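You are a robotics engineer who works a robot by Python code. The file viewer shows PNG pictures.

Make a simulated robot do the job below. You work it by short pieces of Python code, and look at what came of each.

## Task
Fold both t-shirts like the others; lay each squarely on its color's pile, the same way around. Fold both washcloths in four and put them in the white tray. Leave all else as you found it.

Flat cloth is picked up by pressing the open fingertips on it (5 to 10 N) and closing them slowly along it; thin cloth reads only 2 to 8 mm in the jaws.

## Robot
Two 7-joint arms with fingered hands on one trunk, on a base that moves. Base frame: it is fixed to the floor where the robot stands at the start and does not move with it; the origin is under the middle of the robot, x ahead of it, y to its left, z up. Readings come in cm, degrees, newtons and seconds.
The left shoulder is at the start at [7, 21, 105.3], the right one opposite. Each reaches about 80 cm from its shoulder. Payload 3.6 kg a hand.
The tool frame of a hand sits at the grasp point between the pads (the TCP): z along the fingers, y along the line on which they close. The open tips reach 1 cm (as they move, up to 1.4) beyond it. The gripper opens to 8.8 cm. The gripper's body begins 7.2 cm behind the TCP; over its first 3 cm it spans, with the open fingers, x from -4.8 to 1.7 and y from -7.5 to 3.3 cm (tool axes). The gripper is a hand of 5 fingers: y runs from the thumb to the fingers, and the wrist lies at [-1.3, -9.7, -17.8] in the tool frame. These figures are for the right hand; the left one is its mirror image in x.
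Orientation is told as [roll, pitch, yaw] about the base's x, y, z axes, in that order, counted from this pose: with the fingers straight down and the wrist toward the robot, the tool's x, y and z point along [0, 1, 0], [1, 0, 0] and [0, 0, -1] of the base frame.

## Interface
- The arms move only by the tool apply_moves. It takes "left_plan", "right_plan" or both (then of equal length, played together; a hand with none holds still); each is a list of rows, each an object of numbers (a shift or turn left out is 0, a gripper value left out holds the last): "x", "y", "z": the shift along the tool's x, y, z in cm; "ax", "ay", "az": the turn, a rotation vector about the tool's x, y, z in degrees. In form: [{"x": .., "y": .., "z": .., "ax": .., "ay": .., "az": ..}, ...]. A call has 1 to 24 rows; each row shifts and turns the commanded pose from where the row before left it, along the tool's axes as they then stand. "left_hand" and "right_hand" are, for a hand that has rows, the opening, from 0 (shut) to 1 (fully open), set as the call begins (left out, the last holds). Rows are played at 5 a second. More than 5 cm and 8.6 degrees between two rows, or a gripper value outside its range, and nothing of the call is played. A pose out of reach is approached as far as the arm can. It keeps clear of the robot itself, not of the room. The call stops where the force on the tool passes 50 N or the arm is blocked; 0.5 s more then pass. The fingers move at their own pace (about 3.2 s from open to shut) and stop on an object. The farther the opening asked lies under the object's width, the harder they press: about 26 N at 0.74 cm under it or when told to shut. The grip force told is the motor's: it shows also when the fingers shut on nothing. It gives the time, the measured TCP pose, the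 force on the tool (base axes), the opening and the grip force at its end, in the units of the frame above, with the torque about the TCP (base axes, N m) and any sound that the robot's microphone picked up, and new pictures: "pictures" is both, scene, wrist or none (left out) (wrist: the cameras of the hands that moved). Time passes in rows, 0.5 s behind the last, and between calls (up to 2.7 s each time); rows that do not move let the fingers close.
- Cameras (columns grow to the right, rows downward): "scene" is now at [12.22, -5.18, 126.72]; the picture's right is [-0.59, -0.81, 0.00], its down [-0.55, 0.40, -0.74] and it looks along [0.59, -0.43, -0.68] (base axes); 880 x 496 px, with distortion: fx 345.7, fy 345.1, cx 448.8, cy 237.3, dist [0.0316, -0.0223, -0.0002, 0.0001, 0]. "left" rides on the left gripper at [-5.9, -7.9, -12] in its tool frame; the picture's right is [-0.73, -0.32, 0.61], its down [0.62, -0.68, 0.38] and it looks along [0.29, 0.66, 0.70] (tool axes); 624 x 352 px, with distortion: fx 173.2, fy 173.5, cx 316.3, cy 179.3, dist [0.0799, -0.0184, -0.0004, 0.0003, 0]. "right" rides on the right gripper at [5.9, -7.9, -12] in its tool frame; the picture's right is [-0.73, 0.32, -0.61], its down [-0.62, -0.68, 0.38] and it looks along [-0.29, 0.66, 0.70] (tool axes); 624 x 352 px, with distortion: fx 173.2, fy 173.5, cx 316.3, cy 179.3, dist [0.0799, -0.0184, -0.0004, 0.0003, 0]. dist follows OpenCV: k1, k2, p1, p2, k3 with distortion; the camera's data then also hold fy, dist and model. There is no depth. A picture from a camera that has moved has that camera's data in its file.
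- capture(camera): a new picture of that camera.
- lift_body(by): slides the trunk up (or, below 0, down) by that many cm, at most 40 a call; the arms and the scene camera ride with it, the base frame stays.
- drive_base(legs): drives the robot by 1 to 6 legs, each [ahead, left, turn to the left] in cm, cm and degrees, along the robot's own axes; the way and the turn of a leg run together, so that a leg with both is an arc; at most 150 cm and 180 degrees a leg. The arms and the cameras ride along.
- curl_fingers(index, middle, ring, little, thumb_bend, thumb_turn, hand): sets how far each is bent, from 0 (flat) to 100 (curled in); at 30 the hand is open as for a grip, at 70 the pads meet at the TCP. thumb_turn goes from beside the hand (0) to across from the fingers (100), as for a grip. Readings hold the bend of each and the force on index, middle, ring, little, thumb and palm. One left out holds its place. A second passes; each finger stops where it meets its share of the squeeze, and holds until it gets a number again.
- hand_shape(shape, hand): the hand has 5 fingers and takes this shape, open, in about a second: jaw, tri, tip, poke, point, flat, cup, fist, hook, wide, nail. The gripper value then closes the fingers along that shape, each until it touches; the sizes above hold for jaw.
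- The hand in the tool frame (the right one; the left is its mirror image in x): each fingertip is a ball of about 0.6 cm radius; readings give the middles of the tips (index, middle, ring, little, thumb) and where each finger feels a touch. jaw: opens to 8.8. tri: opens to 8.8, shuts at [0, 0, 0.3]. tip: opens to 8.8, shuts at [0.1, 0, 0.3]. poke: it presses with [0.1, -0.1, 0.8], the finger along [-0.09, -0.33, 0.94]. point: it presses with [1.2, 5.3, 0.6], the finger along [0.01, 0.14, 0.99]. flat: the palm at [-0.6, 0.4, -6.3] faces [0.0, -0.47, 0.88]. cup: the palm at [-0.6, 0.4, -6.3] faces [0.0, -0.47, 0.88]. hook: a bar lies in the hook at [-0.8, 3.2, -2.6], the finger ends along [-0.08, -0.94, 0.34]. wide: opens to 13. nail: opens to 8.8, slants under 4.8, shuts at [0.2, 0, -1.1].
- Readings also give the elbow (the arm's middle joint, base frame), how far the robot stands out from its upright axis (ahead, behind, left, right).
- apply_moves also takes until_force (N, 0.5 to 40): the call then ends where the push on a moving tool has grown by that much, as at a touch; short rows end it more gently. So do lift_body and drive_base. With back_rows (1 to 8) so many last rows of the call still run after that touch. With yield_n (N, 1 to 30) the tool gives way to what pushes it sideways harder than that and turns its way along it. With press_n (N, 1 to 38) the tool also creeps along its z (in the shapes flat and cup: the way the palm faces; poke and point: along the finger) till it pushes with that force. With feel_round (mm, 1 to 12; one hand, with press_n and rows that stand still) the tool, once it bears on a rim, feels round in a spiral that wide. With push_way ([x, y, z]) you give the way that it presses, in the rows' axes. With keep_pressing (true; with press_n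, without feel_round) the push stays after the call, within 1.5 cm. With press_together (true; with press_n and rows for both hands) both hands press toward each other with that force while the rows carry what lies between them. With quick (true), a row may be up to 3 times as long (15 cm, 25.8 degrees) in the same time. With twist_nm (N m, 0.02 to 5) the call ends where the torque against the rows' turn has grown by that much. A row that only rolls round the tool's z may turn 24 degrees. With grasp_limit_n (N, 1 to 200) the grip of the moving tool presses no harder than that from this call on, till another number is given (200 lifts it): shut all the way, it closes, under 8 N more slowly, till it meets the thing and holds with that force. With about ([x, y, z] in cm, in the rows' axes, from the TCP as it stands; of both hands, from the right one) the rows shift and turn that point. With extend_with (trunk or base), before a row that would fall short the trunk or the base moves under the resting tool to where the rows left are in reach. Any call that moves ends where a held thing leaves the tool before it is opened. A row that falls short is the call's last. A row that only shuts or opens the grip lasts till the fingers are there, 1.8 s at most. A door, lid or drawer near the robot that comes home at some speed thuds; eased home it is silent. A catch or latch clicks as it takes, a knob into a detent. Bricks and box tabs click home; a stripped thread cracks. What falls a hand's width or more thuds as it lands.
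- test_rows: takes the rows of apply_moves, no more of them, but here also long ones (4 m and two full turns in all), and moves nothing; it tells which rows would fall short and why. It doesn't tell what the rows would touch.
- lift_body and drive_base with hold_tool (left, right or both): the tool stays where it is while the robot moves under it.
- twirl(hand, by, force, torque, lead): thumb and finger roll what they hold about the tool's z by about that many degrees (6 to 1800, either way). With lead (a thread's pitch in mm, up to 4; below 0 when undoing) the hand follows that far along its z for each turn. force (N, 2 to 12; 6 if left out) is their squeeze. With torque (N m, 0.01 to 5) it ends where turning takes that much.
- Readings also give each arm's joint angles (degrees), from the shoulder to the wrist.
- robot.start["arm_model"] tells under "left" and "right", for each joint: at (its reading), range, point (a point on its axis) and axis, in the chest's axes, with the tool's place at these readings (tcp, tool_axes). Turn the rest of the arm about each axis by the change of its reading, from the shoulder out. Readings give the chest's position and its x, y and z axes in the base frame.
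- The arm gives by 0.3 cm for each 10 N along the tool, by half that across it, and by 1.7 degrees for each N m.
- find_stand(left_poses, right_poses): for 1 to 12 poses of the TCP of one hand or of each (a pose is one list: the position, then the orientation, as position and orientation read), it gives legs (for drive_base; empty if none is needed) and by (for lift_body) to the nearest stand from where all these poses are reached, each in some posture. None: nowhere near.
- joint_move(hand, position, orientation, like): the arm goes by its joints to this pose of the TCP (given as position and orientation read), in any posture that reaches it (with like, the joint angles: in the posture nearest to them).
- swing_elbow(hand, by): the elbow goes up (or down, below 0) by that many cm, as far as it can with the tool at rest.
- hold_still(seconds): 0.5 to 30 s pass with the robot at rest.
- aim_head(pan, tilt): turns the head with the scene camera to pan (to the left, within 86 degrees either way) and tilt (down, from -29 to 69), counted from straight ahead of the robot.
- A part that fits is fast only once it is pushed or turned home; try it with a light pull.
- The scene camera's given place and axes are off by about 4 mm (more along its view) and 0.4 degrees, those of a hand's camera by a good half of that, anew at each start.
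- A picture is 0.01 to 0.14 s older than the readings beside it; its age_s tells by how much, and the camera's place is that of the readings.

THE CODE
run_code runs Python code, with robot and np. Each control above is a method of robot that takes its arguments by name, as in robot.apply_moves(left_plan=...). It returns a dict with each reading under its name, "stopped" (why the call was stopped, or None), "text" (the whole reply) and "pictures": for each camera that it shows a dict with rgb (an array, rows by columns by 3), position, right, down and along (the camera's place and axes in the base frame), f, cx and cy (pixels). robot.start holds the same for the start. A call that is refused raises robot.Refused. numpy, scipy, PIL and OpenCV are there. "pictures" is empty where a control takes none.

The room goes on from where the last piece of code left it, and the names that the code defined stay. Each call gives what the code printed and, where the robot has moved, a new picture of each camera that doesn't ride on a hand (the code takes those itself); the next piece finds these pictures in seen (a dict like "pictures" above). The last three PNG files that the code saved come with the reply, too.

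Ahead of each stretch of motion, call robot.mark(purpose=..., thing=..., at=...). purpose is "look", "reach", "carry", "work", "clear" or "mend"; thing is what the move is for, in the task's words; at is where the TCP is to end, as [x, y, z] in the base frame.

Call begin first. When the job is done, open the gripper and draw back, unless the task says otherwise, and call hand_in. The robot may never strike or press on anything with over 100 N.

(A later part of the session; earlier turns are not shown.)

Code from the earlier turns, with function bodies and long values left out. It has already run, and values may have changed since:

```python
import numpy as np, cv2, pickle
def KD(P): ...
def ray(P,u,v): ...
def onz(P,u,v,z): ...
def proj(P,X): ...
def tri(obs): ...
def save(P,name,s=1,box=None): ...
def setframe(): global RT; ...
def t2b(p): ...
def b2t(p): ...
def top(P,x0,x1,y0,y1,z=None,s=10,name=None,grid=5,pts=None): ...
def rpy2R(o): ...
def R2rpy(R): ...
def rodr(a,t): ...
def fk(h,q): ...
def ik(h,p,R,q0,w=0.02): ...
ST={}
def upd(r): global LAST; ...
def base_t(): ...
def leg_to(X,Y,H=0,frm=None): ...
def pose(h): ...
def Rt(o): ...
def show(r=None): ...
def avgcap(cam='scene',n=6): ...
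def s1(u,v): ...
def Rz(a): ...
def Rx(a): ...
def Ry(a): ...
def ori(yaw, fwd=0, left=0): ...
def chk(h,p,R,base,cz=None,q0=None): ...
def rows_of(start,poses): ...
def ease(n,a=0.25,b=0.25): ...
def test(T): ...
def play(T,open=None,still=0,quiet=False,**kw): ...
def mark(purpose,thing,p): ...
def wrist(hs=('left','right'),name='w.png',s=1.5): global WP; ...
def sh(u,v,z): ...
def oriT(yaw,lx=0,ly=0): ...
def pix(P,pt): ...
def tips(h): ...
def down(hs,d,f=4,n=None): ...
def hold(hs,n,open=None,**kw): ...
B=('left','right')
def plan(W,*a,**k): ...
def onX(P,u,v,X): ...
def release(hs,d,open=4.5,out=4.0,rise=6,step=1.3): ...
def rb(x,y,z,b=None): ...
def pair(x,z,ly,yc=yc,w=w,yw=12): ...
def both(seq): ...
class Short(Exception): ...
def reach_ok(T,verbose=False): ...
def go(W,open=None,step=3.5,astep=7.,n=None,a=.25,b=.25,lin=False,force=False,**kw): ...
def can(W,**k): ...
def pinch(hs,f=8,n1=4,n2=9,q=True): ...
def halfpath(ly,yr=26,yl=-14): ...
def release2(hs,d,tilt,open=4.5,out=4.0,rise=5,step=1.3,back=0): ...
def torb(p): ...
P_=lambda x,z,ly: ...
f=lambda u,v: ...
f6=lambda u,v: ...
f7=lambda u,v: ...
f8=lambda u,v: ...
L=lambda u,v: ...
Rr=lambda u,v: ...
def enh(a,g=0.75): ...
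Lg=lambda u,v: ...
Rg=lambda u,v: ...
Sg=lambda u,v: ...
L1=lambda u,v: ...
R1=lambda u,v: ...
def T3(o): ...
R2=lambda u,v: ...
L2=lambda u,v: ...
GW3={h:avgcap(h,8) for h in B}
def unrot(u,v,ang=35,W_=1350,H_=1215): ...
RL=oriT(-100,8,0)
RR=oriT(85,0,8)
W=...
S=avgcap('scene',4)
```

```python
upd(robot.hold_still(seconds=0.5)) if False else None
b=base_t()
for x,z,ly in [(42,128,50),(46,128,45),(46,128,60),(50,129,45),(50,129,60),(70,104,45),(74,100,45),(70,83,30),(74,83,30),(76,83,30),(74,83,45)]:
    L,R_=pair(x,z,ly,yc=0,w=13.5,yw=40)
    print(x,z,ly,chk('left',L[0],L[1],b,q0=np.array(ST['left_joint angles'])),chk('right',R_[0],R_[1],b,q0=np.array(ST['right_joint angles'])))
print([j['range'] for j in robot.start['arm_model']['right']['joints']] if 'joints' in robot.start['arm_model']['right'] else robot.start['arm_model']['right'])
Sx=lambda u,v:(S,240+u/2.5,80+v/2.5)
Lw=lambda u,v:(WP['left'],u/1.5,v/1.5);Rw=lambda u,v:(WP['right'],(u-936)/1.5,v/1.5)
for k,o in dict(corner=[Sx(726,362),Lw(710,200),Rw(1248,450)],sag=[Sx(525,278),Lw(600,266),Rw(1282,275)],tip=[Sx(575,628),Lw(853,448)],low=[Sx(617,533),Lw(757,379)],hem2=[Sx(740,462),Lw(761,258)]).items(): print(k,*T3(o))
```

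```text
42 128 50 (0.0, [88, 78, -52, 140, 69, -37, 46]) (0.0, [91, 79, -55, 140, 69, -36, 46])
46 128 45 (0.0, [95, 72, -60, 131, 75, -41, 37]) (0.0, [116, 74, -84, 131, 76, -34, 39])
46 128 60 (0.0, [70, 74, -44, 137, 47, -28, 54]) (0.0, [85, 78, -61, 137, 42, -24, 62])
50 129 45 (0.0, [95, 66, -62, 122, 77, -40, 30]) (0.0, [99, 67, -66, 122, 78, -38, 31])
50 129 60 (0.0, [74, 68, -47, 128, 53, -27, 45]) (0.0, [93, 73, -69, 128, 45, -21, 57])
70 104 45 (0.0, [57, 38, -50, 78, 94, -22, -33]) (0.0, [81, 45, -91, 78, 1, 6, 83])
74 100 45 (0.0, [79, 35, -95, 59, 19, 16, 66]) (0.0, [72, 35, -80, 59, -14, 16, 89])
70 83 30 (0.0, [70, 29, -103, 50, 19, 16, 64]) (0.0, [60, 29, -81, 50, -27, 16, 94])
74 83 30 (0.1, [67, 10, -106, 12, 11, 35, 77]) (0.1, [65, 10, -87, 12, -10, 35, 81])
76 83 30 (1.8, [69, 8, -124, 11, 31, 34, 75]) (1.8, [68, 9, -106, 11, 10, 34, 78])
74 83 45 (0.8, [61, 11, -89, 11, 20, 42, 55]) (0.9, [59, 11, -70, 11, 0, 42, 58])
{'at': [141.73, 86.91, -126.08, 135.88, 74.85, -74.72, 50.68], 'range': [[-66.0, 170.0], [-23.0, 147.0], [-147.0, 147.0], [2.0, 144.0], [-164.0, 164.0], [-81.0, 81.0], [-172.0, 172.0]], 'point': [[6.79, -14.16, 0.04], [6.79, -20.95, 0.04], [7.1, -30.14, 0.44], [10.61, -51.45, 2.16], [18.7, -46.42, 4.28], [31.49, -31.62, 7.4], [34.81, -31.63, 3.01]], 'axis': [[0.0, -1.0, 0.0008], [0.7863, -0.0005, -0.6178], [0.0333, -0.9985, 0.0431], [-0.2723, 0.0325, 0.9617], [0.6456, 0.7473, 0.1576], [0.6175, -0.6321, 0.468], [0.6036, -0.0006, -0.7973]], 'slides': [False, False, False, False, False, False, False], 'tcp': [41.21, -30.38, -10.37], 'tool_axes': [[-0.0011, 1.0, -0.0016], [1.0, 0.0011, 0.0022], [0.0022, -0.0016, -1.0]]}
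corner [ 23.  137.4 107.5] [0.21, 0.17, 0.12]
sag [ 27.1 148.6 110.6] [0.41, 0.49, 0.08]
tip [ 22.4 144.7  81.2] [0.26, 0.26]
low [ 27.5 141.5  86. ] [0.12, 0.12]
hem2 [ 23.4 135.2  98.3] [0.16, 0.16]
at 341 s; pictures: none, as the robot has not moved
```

```python
mark('carry','green t-shirt',[46.7,97.6,83])
H=base_t()[2]
go(both([pair(48,123,42,yc=0,w=12.2,yw=44),pair(43,127,50,yc=0,w=12.8,yw=42)]),step=2.2)
r=upd(robot.drive_base(legs=[leg_to(-33,70.7,28)]));show()
H=base_t()[2]
S=avgcap('scene',4);save(S,'s.png',2,box=(140,0,760,496));wrist()
```

```text
t 343.5 stopped None base [-26.1 149.6  -1. ] chest z 118.24
  left [ 17.16 161.67 126.96] [  0.2 -49.7 -43.2] F [-0.5  0.4  1.3] open 0.0 gf 11.7 ff [0.0, 0.1, 0.1, 0.1, 0.1, 0.0] q [88, 78, -56, 139, 68, -34, 43]
  right [ 16.71 136.06 127.  ] [  0.1 -49.7  40.8] F [3.7 1.8 0.9] open 0.0 gf 26.2 ff [0.0, 0.0, 0.1, 0.1, 0.1, 0.1] q [161, 76, -134, 140, 59, -20, 60]
   ["left joints allow a turn about the tool's z of: [10.0, -20.0]", "right joints allow a turn about the tool's z of: [10.0, 0.0]"]
t 348.2 stopped None base [-32.9  72.6  27.9] chest z 118.24
  left [ -0.62 103.6  126.98] [  0.2 -49.7 -14.7] F [-1.1 -0.1  1.3] open 0.0 gf 11.9 ff [0.0, 0.1, 0.0, 0.0, 0.0, 0.0] q [88, 78, -56, 139, 68, -34, 43]
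  right [ 11.26  80.93 127.01] [  0.2 -49.7  69.5] F [2.4 2.8 1.2] open 0.0 gf 25.8 ff [0.1, 0.0, 0.0, 0.0, 0.0, 0.1] q [161, 76, -134, 140, 59, -20, 60]
at 349 s; pictures: scene, s.png, w.png
```

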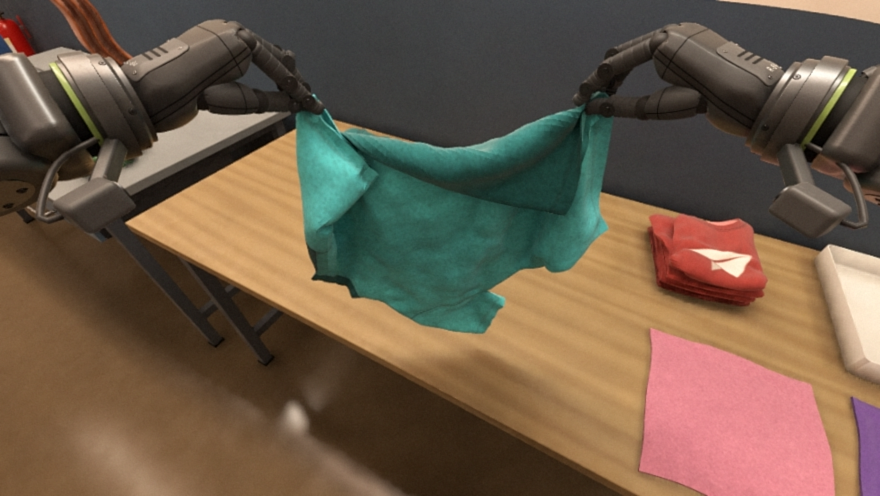

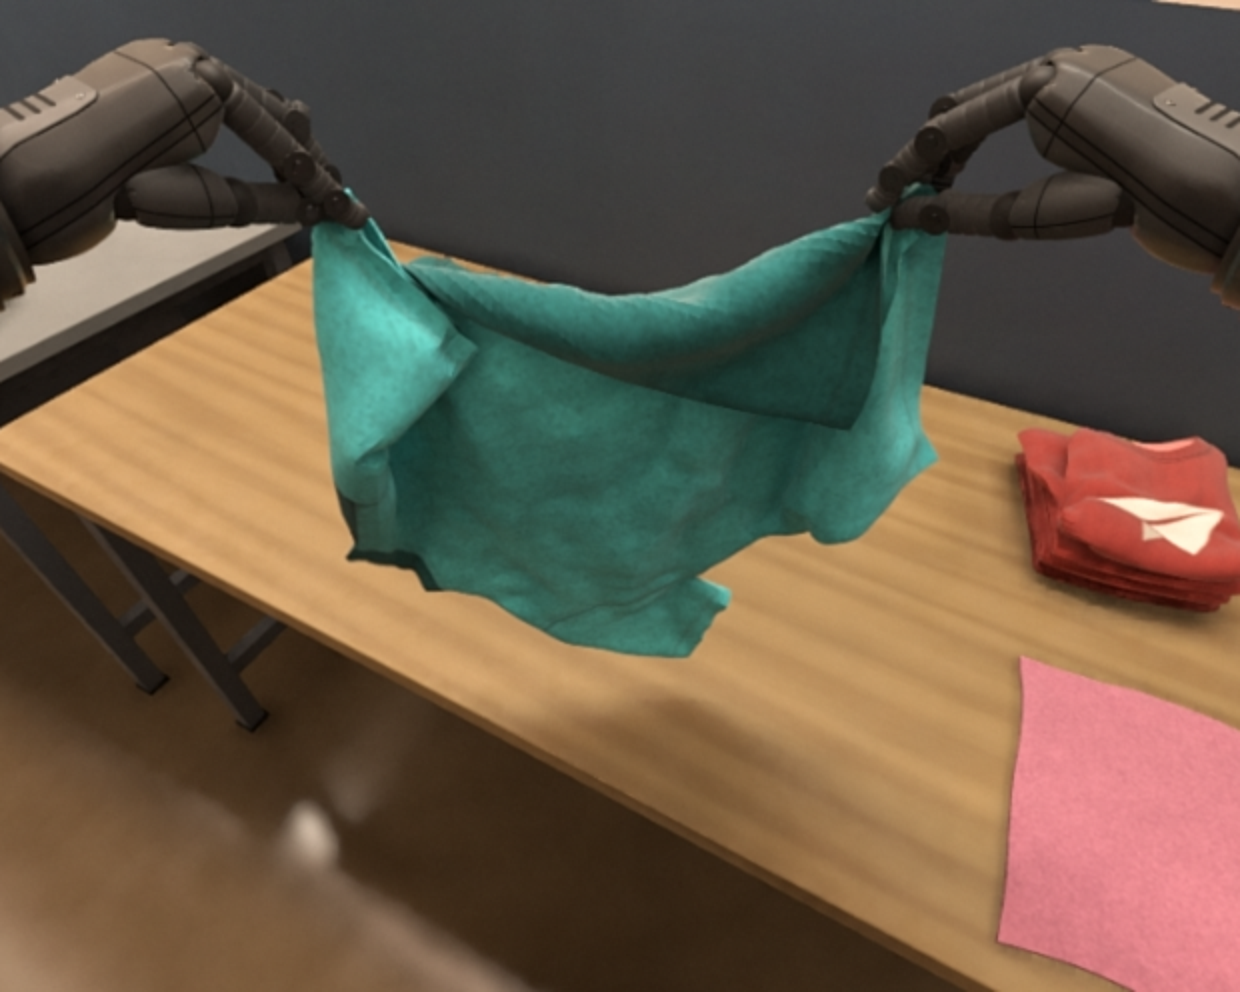

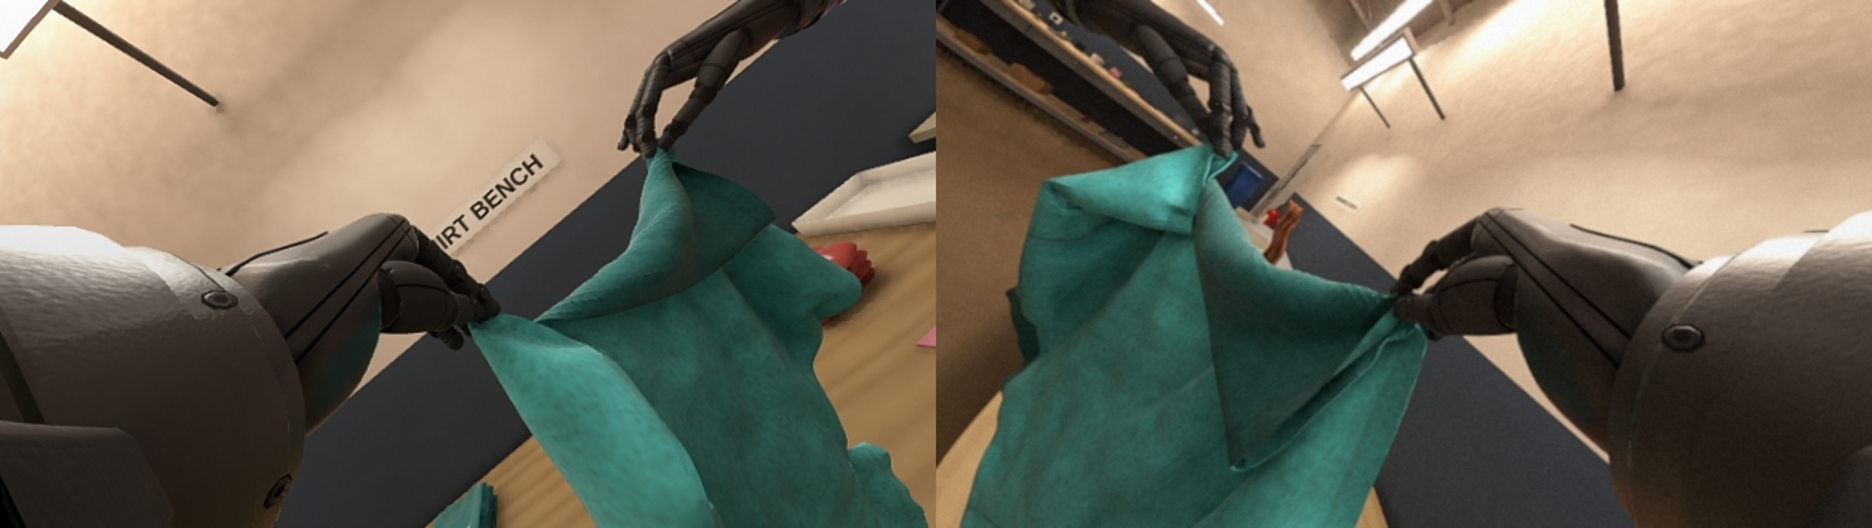

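```python
Sx=lambda u,v:(S,140+u/2,v/2)
for k,o in dict(low=[Sx(728,598),Lw(885,448)],hem2=[Sx(935,458),Lw(861,285)],neck=[Sx(350,557),Rw(1008,292)]).items():
    p,e=T3(o);print(k,p,torb(p).round(1),e)
Q=lambda x,z,ly,w=13.3,yw=40: pair(x,z,ly,yc=0,w=w,yw=yw)
W=both([Q(44,121.5,48,13.1,42),Q(48,116,46),Q(56,107.5,42),Q(64,99,37,13.3,36),Q(71.5,91,32,13.3,33)])
print(can(W,step=2.0))
```

```text
low [10.3 85.7 96.4] [44.3 -8.6 96.4] [0.34, 0.34]
hem2 [ 14.2  76.1 108.3] [ 43.3 -18.9 108.3] [2.99, 2.99]
neck [ -4.2 106.1 105.8] [ 41.1  16.2 105.8] [0.05, 0.05]
29 rows: every row is in reach
True
at 350 s; pictures: scene
```

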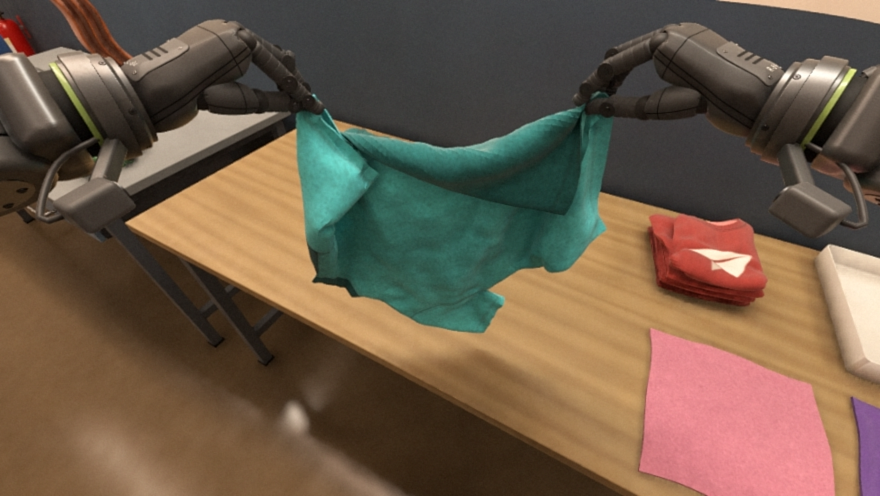

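```python
W=both([Q(43.5,120,48,13.1,42),Q(47.5,114.5,46),Q(56,106,42),Q(64.5,98,37,13.3,36),Q(72.5,90,32,13.3,33)])
go(W,step=1.9)
S=avgcap('scene',4);save(S,'s.png',3,box=(240,160,640,440));wrist()
top(S,0,60,65,140,s=12,name='t.png');pass
```

```text
t 358.0 stopped None base [-32.9  72.6  27.9] chest z 118.24
  left [ 24.91 118.31  89.91] [ -0.1 -31.8  -4.9] F [-0.6  0.1  1. ] open 0.0 gf 3.3 ff [0.1, 0.1, 0.0, 0.0, 0.1, 0.0] q [78, 33, -105, 62, 50, 4, 40]
  right [37.45 94.73 89.97] [  0.1 -32.1  60.7] F [1.3 1.7 0.8] open 0.0 gf 25.9 ff [0.0, 0.0, 0.0, 0.0, 0.0, 0.1] q [74, 33, -98, 62, -10, 2, 95]
   ["left joints allow a turn about the tool's z of: [40.0, 0.0]", "right joints allow a turn about the tool's z of: [130.0, -40.0]"]
at 359 s; pictures: scene, s.png, w.png, t.png
```

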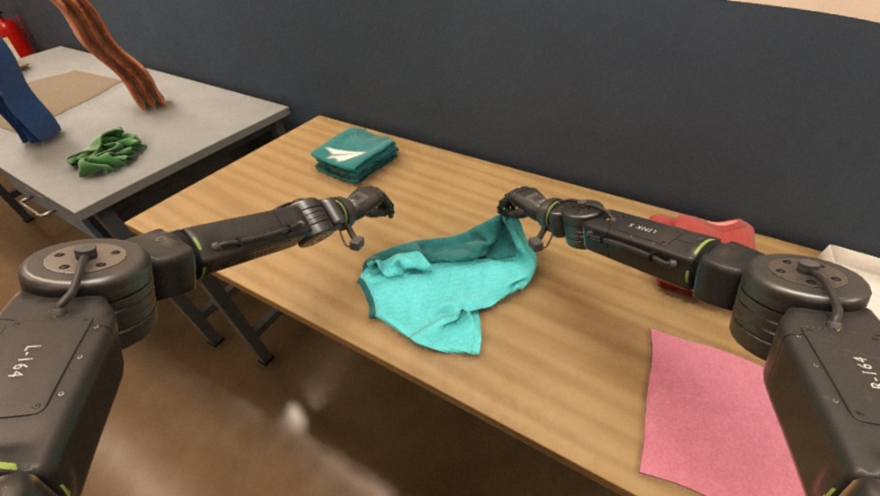

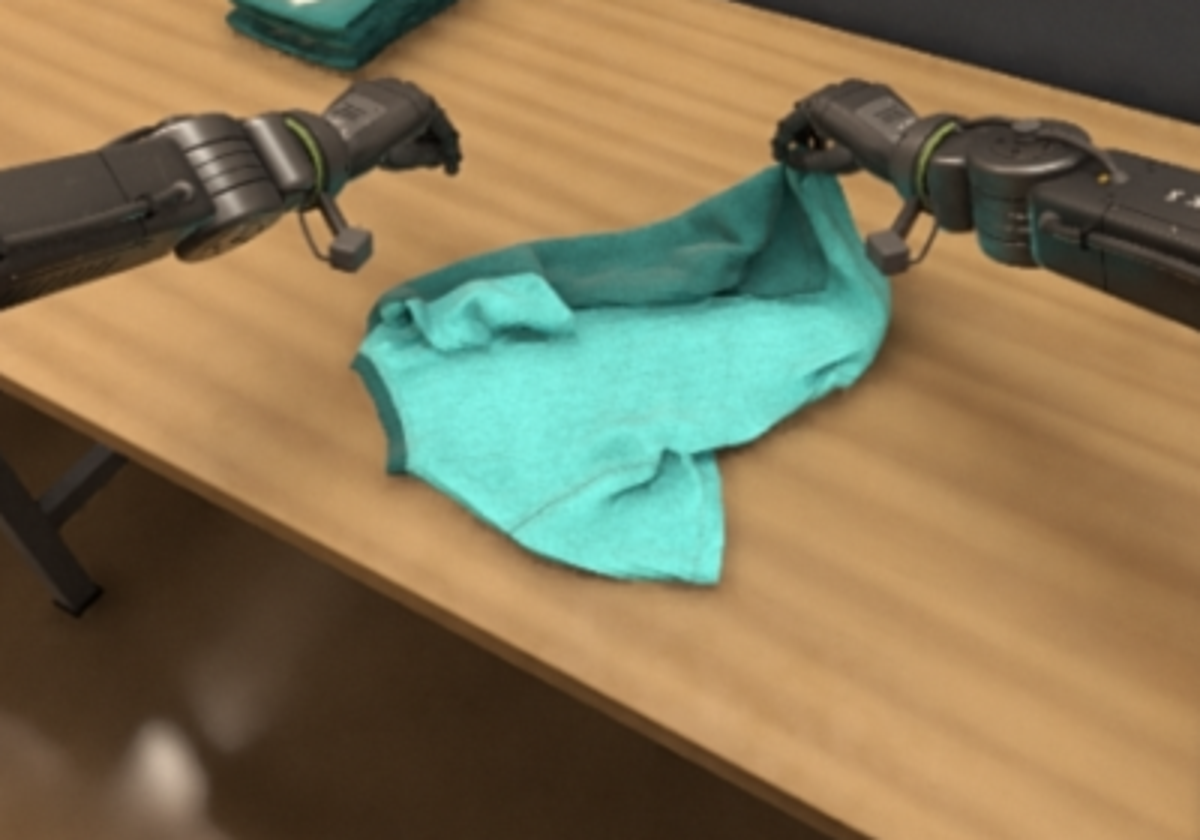

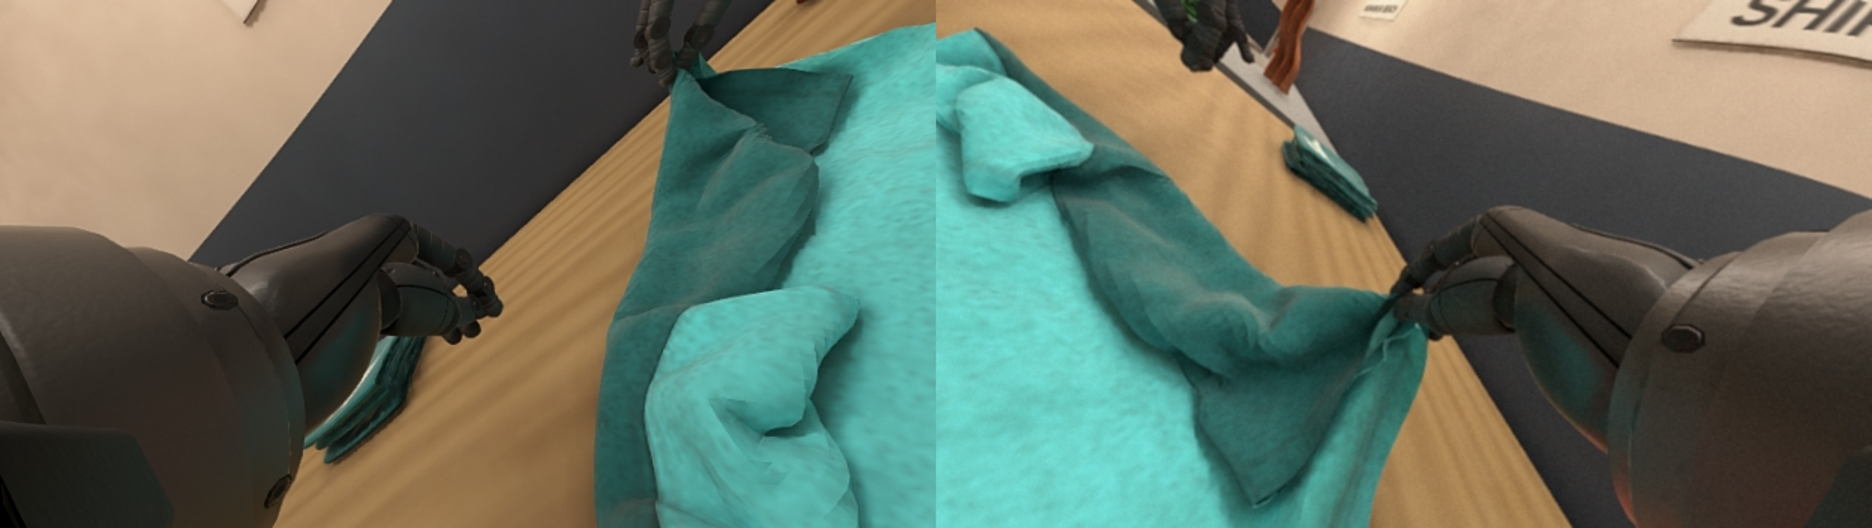

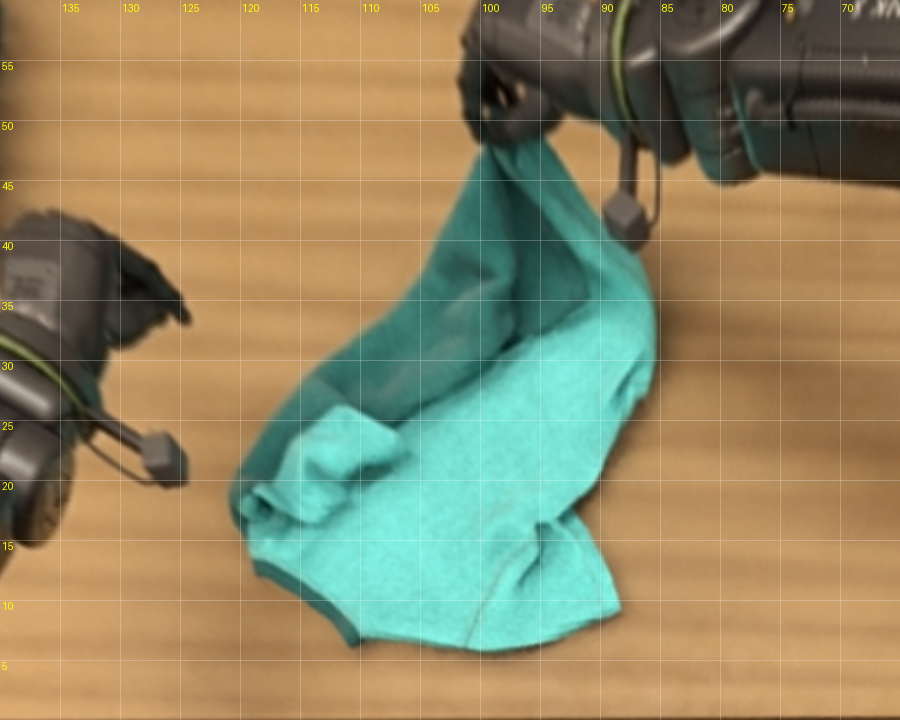

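```python
mark('work','green t-shirt',[48.5,96.5,82.5])
r=upd(robot.drive_base(legs=[leg_to(-22.5,76,27)]));show()
H=base_t()[2]
S=avgcap('scene',6);save(S,'s.png',3.5,box=(270,180,620,440));wrist()
top(S,0,60,65,140,s=12,name='t.png');pass
```

```text
t 360.7 stopped None base [-22.4  75.7  27.2] chest z 118.24
  left [ 35.73 120.76  89.9 ] [ -0.1 -31.8  -5.8] F [-0.7 -0.1  0.9] open 0.0 gf 3.4 ff [0.1, 0.0, 0.0, 0.0, 0.1, 0.0] q [78, 33, -105, 62, 50, 4, 40]
  right [47.91 96.99 89.95] [  0.1 -32.1  59.8] F [1.5 2.3 0.5] open 0.0 gf 26.3 ff [0.1, 0.0, 0.0, 0.0, 0.0, 0.0] q [74, 33, -98, 62, -10, 2, 95]
at 361 s; pictures: scene, s.png, w.png, t.png
```

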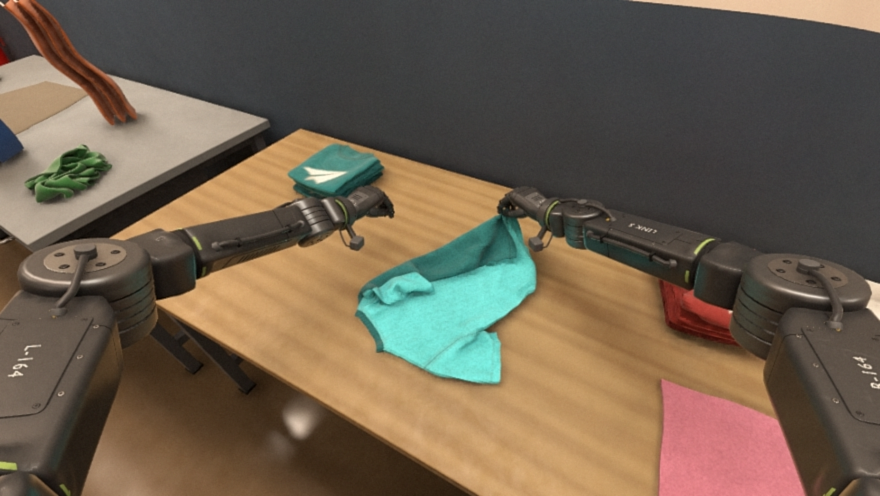

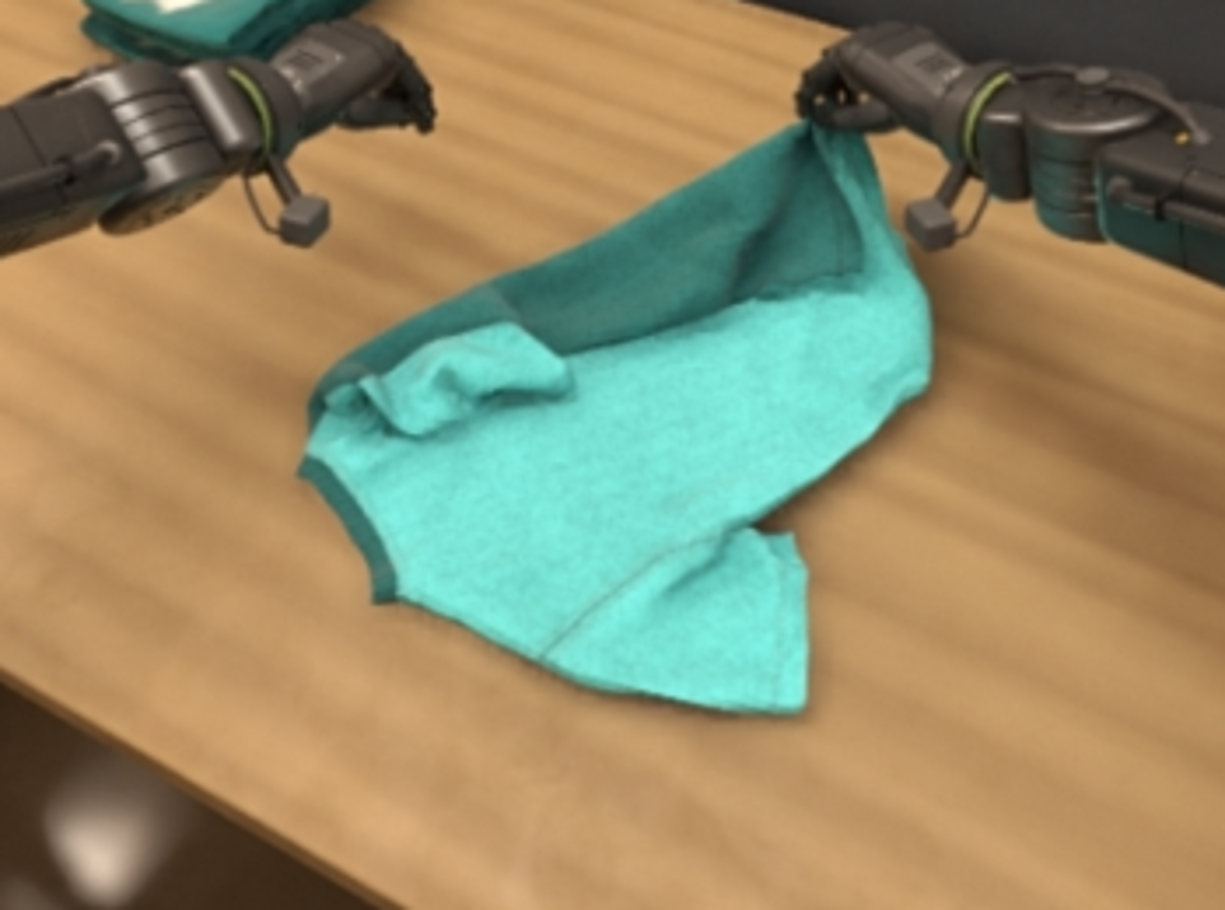

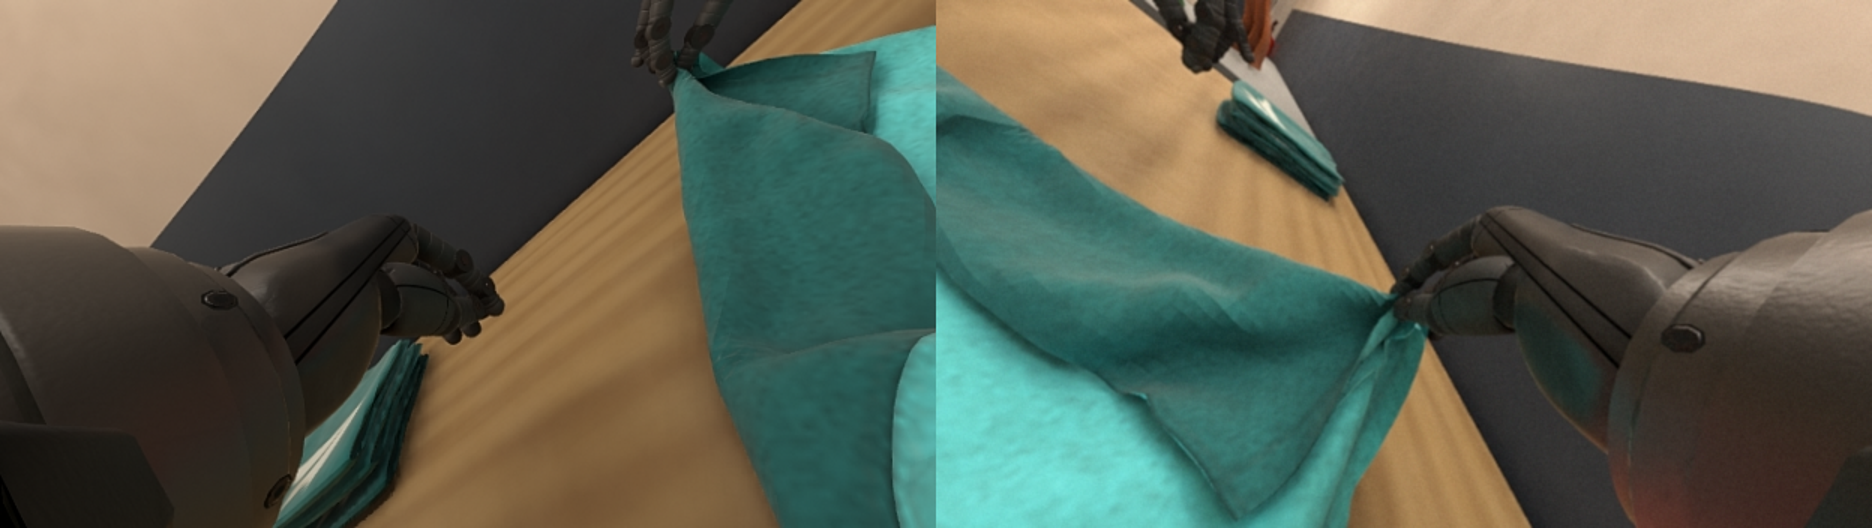

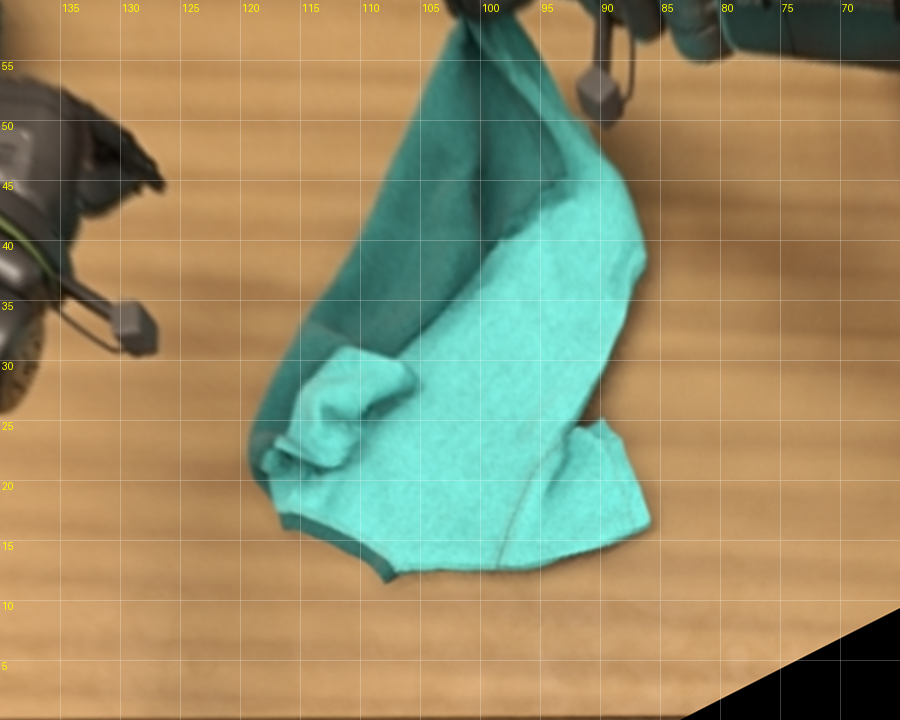

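```python
b=base_t()
for p,R in [([3,106.5,107],oriT(-38,0,25)),([3,106.5,107],oriT(-38,-25,20)),([3,106.5,107],oriT(-20,0,40)),([19,127,82],oriT(-30,0,10)),([21,118,81],oriT(-38))]:
    print(chk('left',p,R,b,q0=np.array(ST['left_joint angles'])))
for p,R in [([30.6,81.7,107],oriT(65,0,35)),([46.6,102.2,82.5],oriT(60,0,25))]:
    print(chk('right',p,R,b,q0=np.array(ST['right_joint angles'])))
mark('reach','green t-shirt',[21,118,81.3])
go({'left':[(np.array([26,121,91.]),oriT(-25,0,12)),(np.array([19.5,120,89.]),oriT(-38,0,0))]},open=5.8,step=3)
WP={'left':avgcap('left',6)};S=avgcap('scene',6)
save(WP['left'],'w.png',2.6)
a=top(WP['left'],8,38,100,126,z=81,s=30,name='t.png',grid=2)
```

```text
(0.0, [60, 89, -58, 140, -65, 33, 152])
(0.0, [88, 82, -88, 127, -45, 45, 155])
(3.7, [13, 101, -30, 142, 63, 7, 22])
(0.0, [66, 48, -89, 61, -47, 41, 107])
(0.0, [74, 40, -101, 70, 117, -38, -54])
(2.8, [134, 75, -145, 123, -76, 2, 170])
(0.0, [69, 14, -99, 35, -23, 9, 107])
t 364.1 stopped None base [-22.4  75.7  27.2] chest z 118.23
  left [ 19.49 120.01  89.06] [  0.    0.1 -37.8] F [ 0.2 -0.  -0.1] open 5.83 gf 0.1 ff [0.1, 0.0, 0.0, 0.0, 0.0, 0.0] q [109, 36, -147, 80, -11, 30, 102]
  right [47.88 96.99 89.97] [  0.1 -32.1  59.8] F [1.5 2.  0.5] open 0.0 gf 25.6 ff [0.1, 0.0, 0.0, 0.0, 0.0, 0.1] q [74, 33, -98, 62, -10, 2, 95]
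   ["left joints allow a turn about the tool's z of: [50.0, -10.0]"]
at 364 s; pictures: scene, w.png, t.png
```

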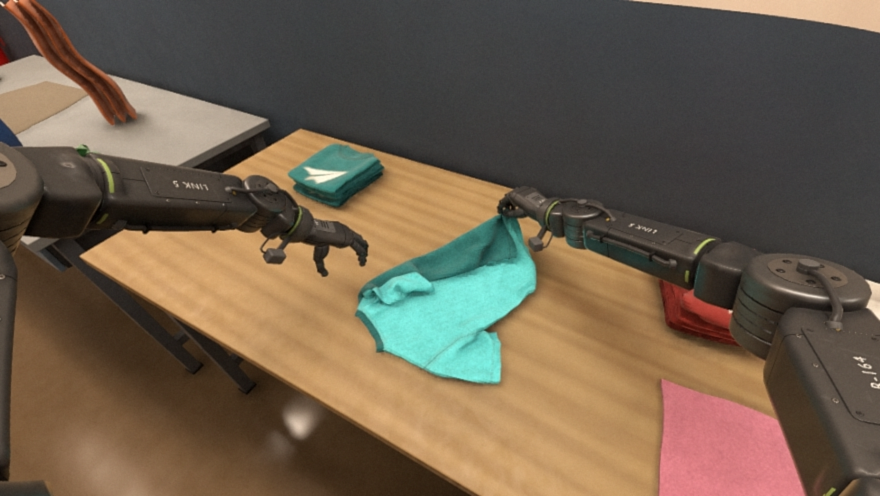

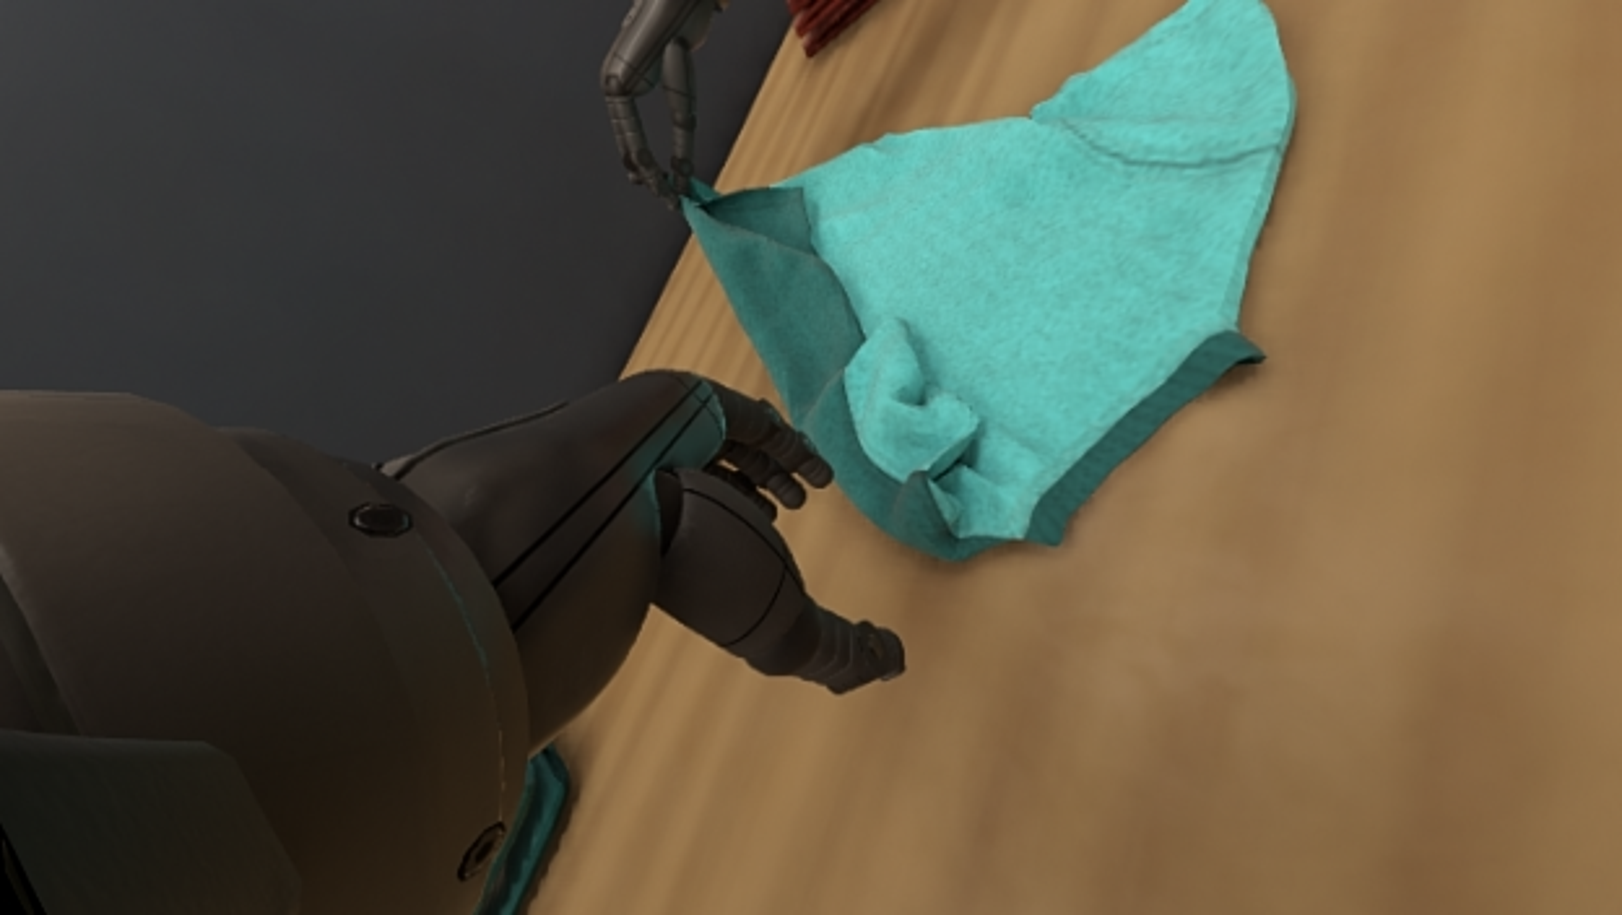

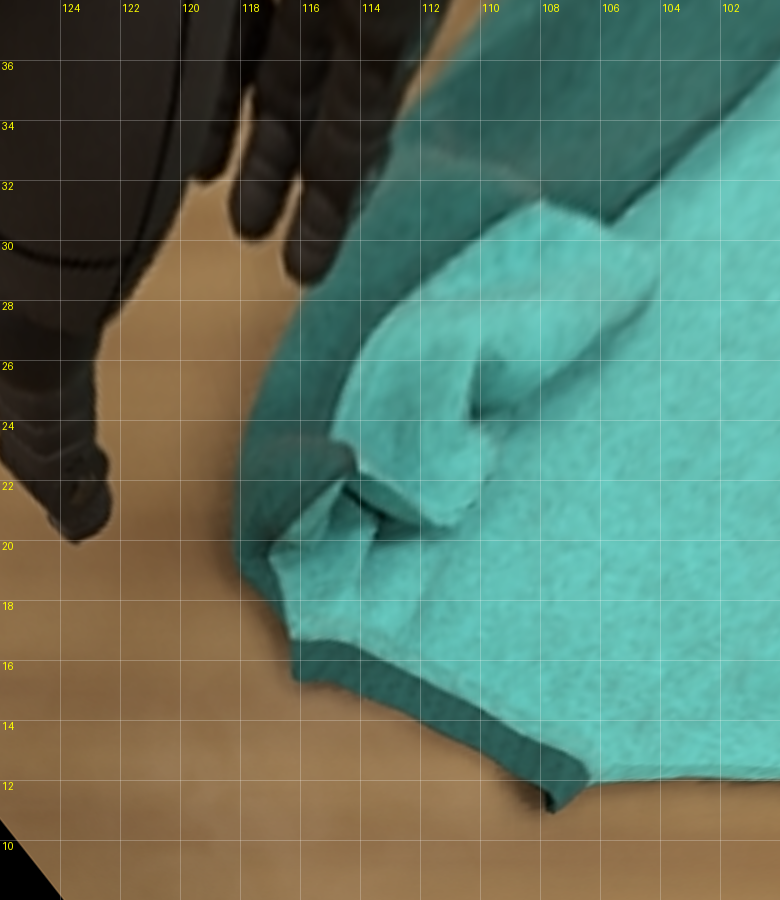

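```python
al=np.radians(-36);a_=np.array([np.cos(al),np.sin(al),0]);n_=np.array([-np.sin(al),np.cos(al),0]);Z=np.array([0,0,1.])
RLp=oriT(-30)
pL=np.array([20.5,117.2,81.3])
def path(topL,topR,RtL,RtR,back):
    endL=topL+n_*back;endL[2]=82.3;endR=topR+n_*back;endR[2]=82.6
    pR,RR0=pose('right')
    up={'left':[(pL,RLp),(pL+[-.5,-.5,8.5],RLp),(topL,RtL)],'right':[(pR,RR0),(pR+[-.5,-.5,0.5],RR0),(topR,RtR)]}
    dn={'left':[(endL,oriT(-28,0,5))],'right':[(endR,oriT(52,0,25))]}
    return up,dn
for topL,RtL,RtR in [([3.5,106.5,107],oriT(-30,-15,20),oriT(48,0,38)),([3.5,106.5,107],oriT(-25,0,25),oriT(45,0,35)),([5,107.5,107],oriT(-30,-20,15),oriT(40,0,35))]:
    topL=np.array(topL,float);topR=topL+a_*36.3-n_*2.3
    up,dn=path(topL,topR,RtL,RtR,25)
    print(topR.round(1),dn['left'][0][0].round(1),dn['right'][0][0].round(1),can({h:up[h]+dn[h] for h in B}))
print(np.linalg.norm(pL-pose('right')[0]))
```

```text
29 rows: every row is in reach
[ 31.5  83.3 107. ] [ 18.2 126.7  82.3] [ 46.2 103.5  82.6] True
29 rows: left hand would fall short: row 7, 8, 9, 10 (row 7: joint 3, 7 at its end (1 is at the shoulder); short by 6.1 cm and 5.0 degrees; another posture of the arm reaches the last pose; with extend_with the robot looks for a place from which the rows are in reach)
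[ 31.5  83.3 107. ] [ 18.2 126.7  82.3] [ 46.2 103.5  82.6] False
28 rows: every row is in reach
[ 33.   84.3 107. ] [ 19.7 127.7  82.3] [ 47.7 104.5  82.6] True
35.11660699636625
at 364 s; pictures: scene
```

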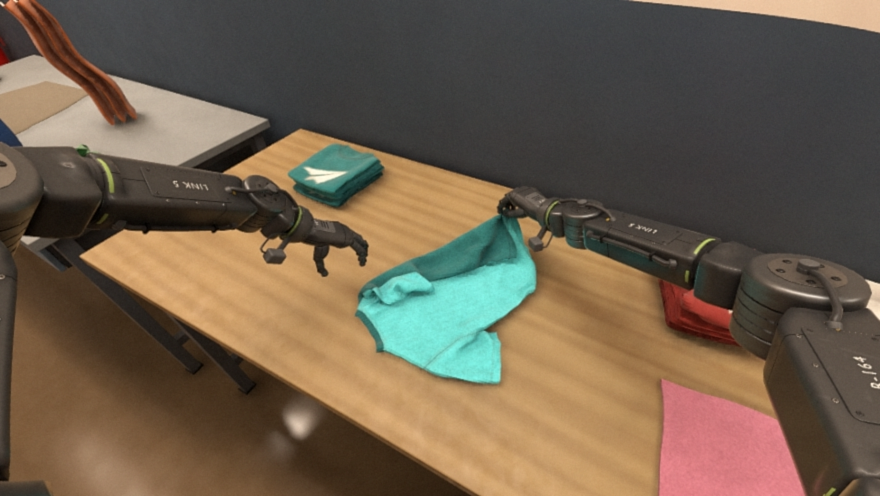

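```python
pR,RR0=pose('right')
go({'left':[(pL+[-.2,.5,3.5],RLp),(pL+[0,0,.6],RLp)],'right':[(pR-a_*1.2-Z*1,RR0),(pR-a_*2-Z*2,RR0)]},step=1.8,quiet=True)
pinch(('left',),9)
mark('work','green t-shirt',[18,126,82.3])
pR,RR0=pose('right')
topL=np.array([3.5,106.5,107.]);topR=topL+a_*34.3-n_*2.3
go({'left':[(pL+[-3.5,-2,8],oriT(-30,-4,5)),(topL,oriT(-30,-15,20))],'right':[(pR+[-3,-2.5,3],RR0),(topR,oriT(48,0,38))]},step=2.2)
S=avgcap('scene',6);save(S,'s.png',2.5,box=(200,100,680,496));wrist()
```

```text
t 372.1 stopped None base [-22.4  75.7  27.2] chest z 118.38
  left [ 20.57 117.17  81.35] [  0.3  -0.3 -30.1] F [-0.2  1.2  9.1] open 0.0 gf 26.0 ff [0.0, 0.1, 0.0, 0.0, 0.0, 0.1] q [95, 34, -138, 79, -25, 17, 116]
  right [46.24 98.14 88.02] [  0.1 -32.1  59.8] F [1.6 2.1 0.5] open 0.0 gf 25.6 ff [0.0, 0.0, 0.1, 0.0, 0.0, 0.1] q [70, 31, -95, 62, -11, -1, 93]
   ["left joints allow a turn about the tool's z of: [60.0, -10.0]"]
   left tips [[-0.41, 1.22, 0.48], [0.65, 0.93, 0.41], [2.25, 0.17, -0.04], [3.64, 0.39, -1.0], [-0.1, -0.19, 0.3]]
t 376.2 stopped None base [-22.4  75.7  27.2] chest z 118.09
  left [  3.55 106.56 106.8 ] [-15.9 -19.2 -24.9] F [ 1.3  0.8 -0.1] open 0.0 gf 26.0 ff [0.0, 0.0, 0.0, 0.0, 0.0, 0.1] q [128, 85, -126, 136, -61, 35, 167]
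  right [ 29.83  84.52 106.94] [  0.2 -37.9  48.1] F [1.7 2.8 0.4] open 0.0 gf 25.4 ff [0.0, 0.1, 0.1, 0.0, 0.0, 0.0] q [96, 71, -104, 138, 10, -45, 84]
   ["left joints allow a turn about the tool's z of: [110.0, 0.0]", "right joints allow a turn about the tool's z of: [40.0, -40.0]"]
at 377 s; pictures: scene, s.png, w.png
```

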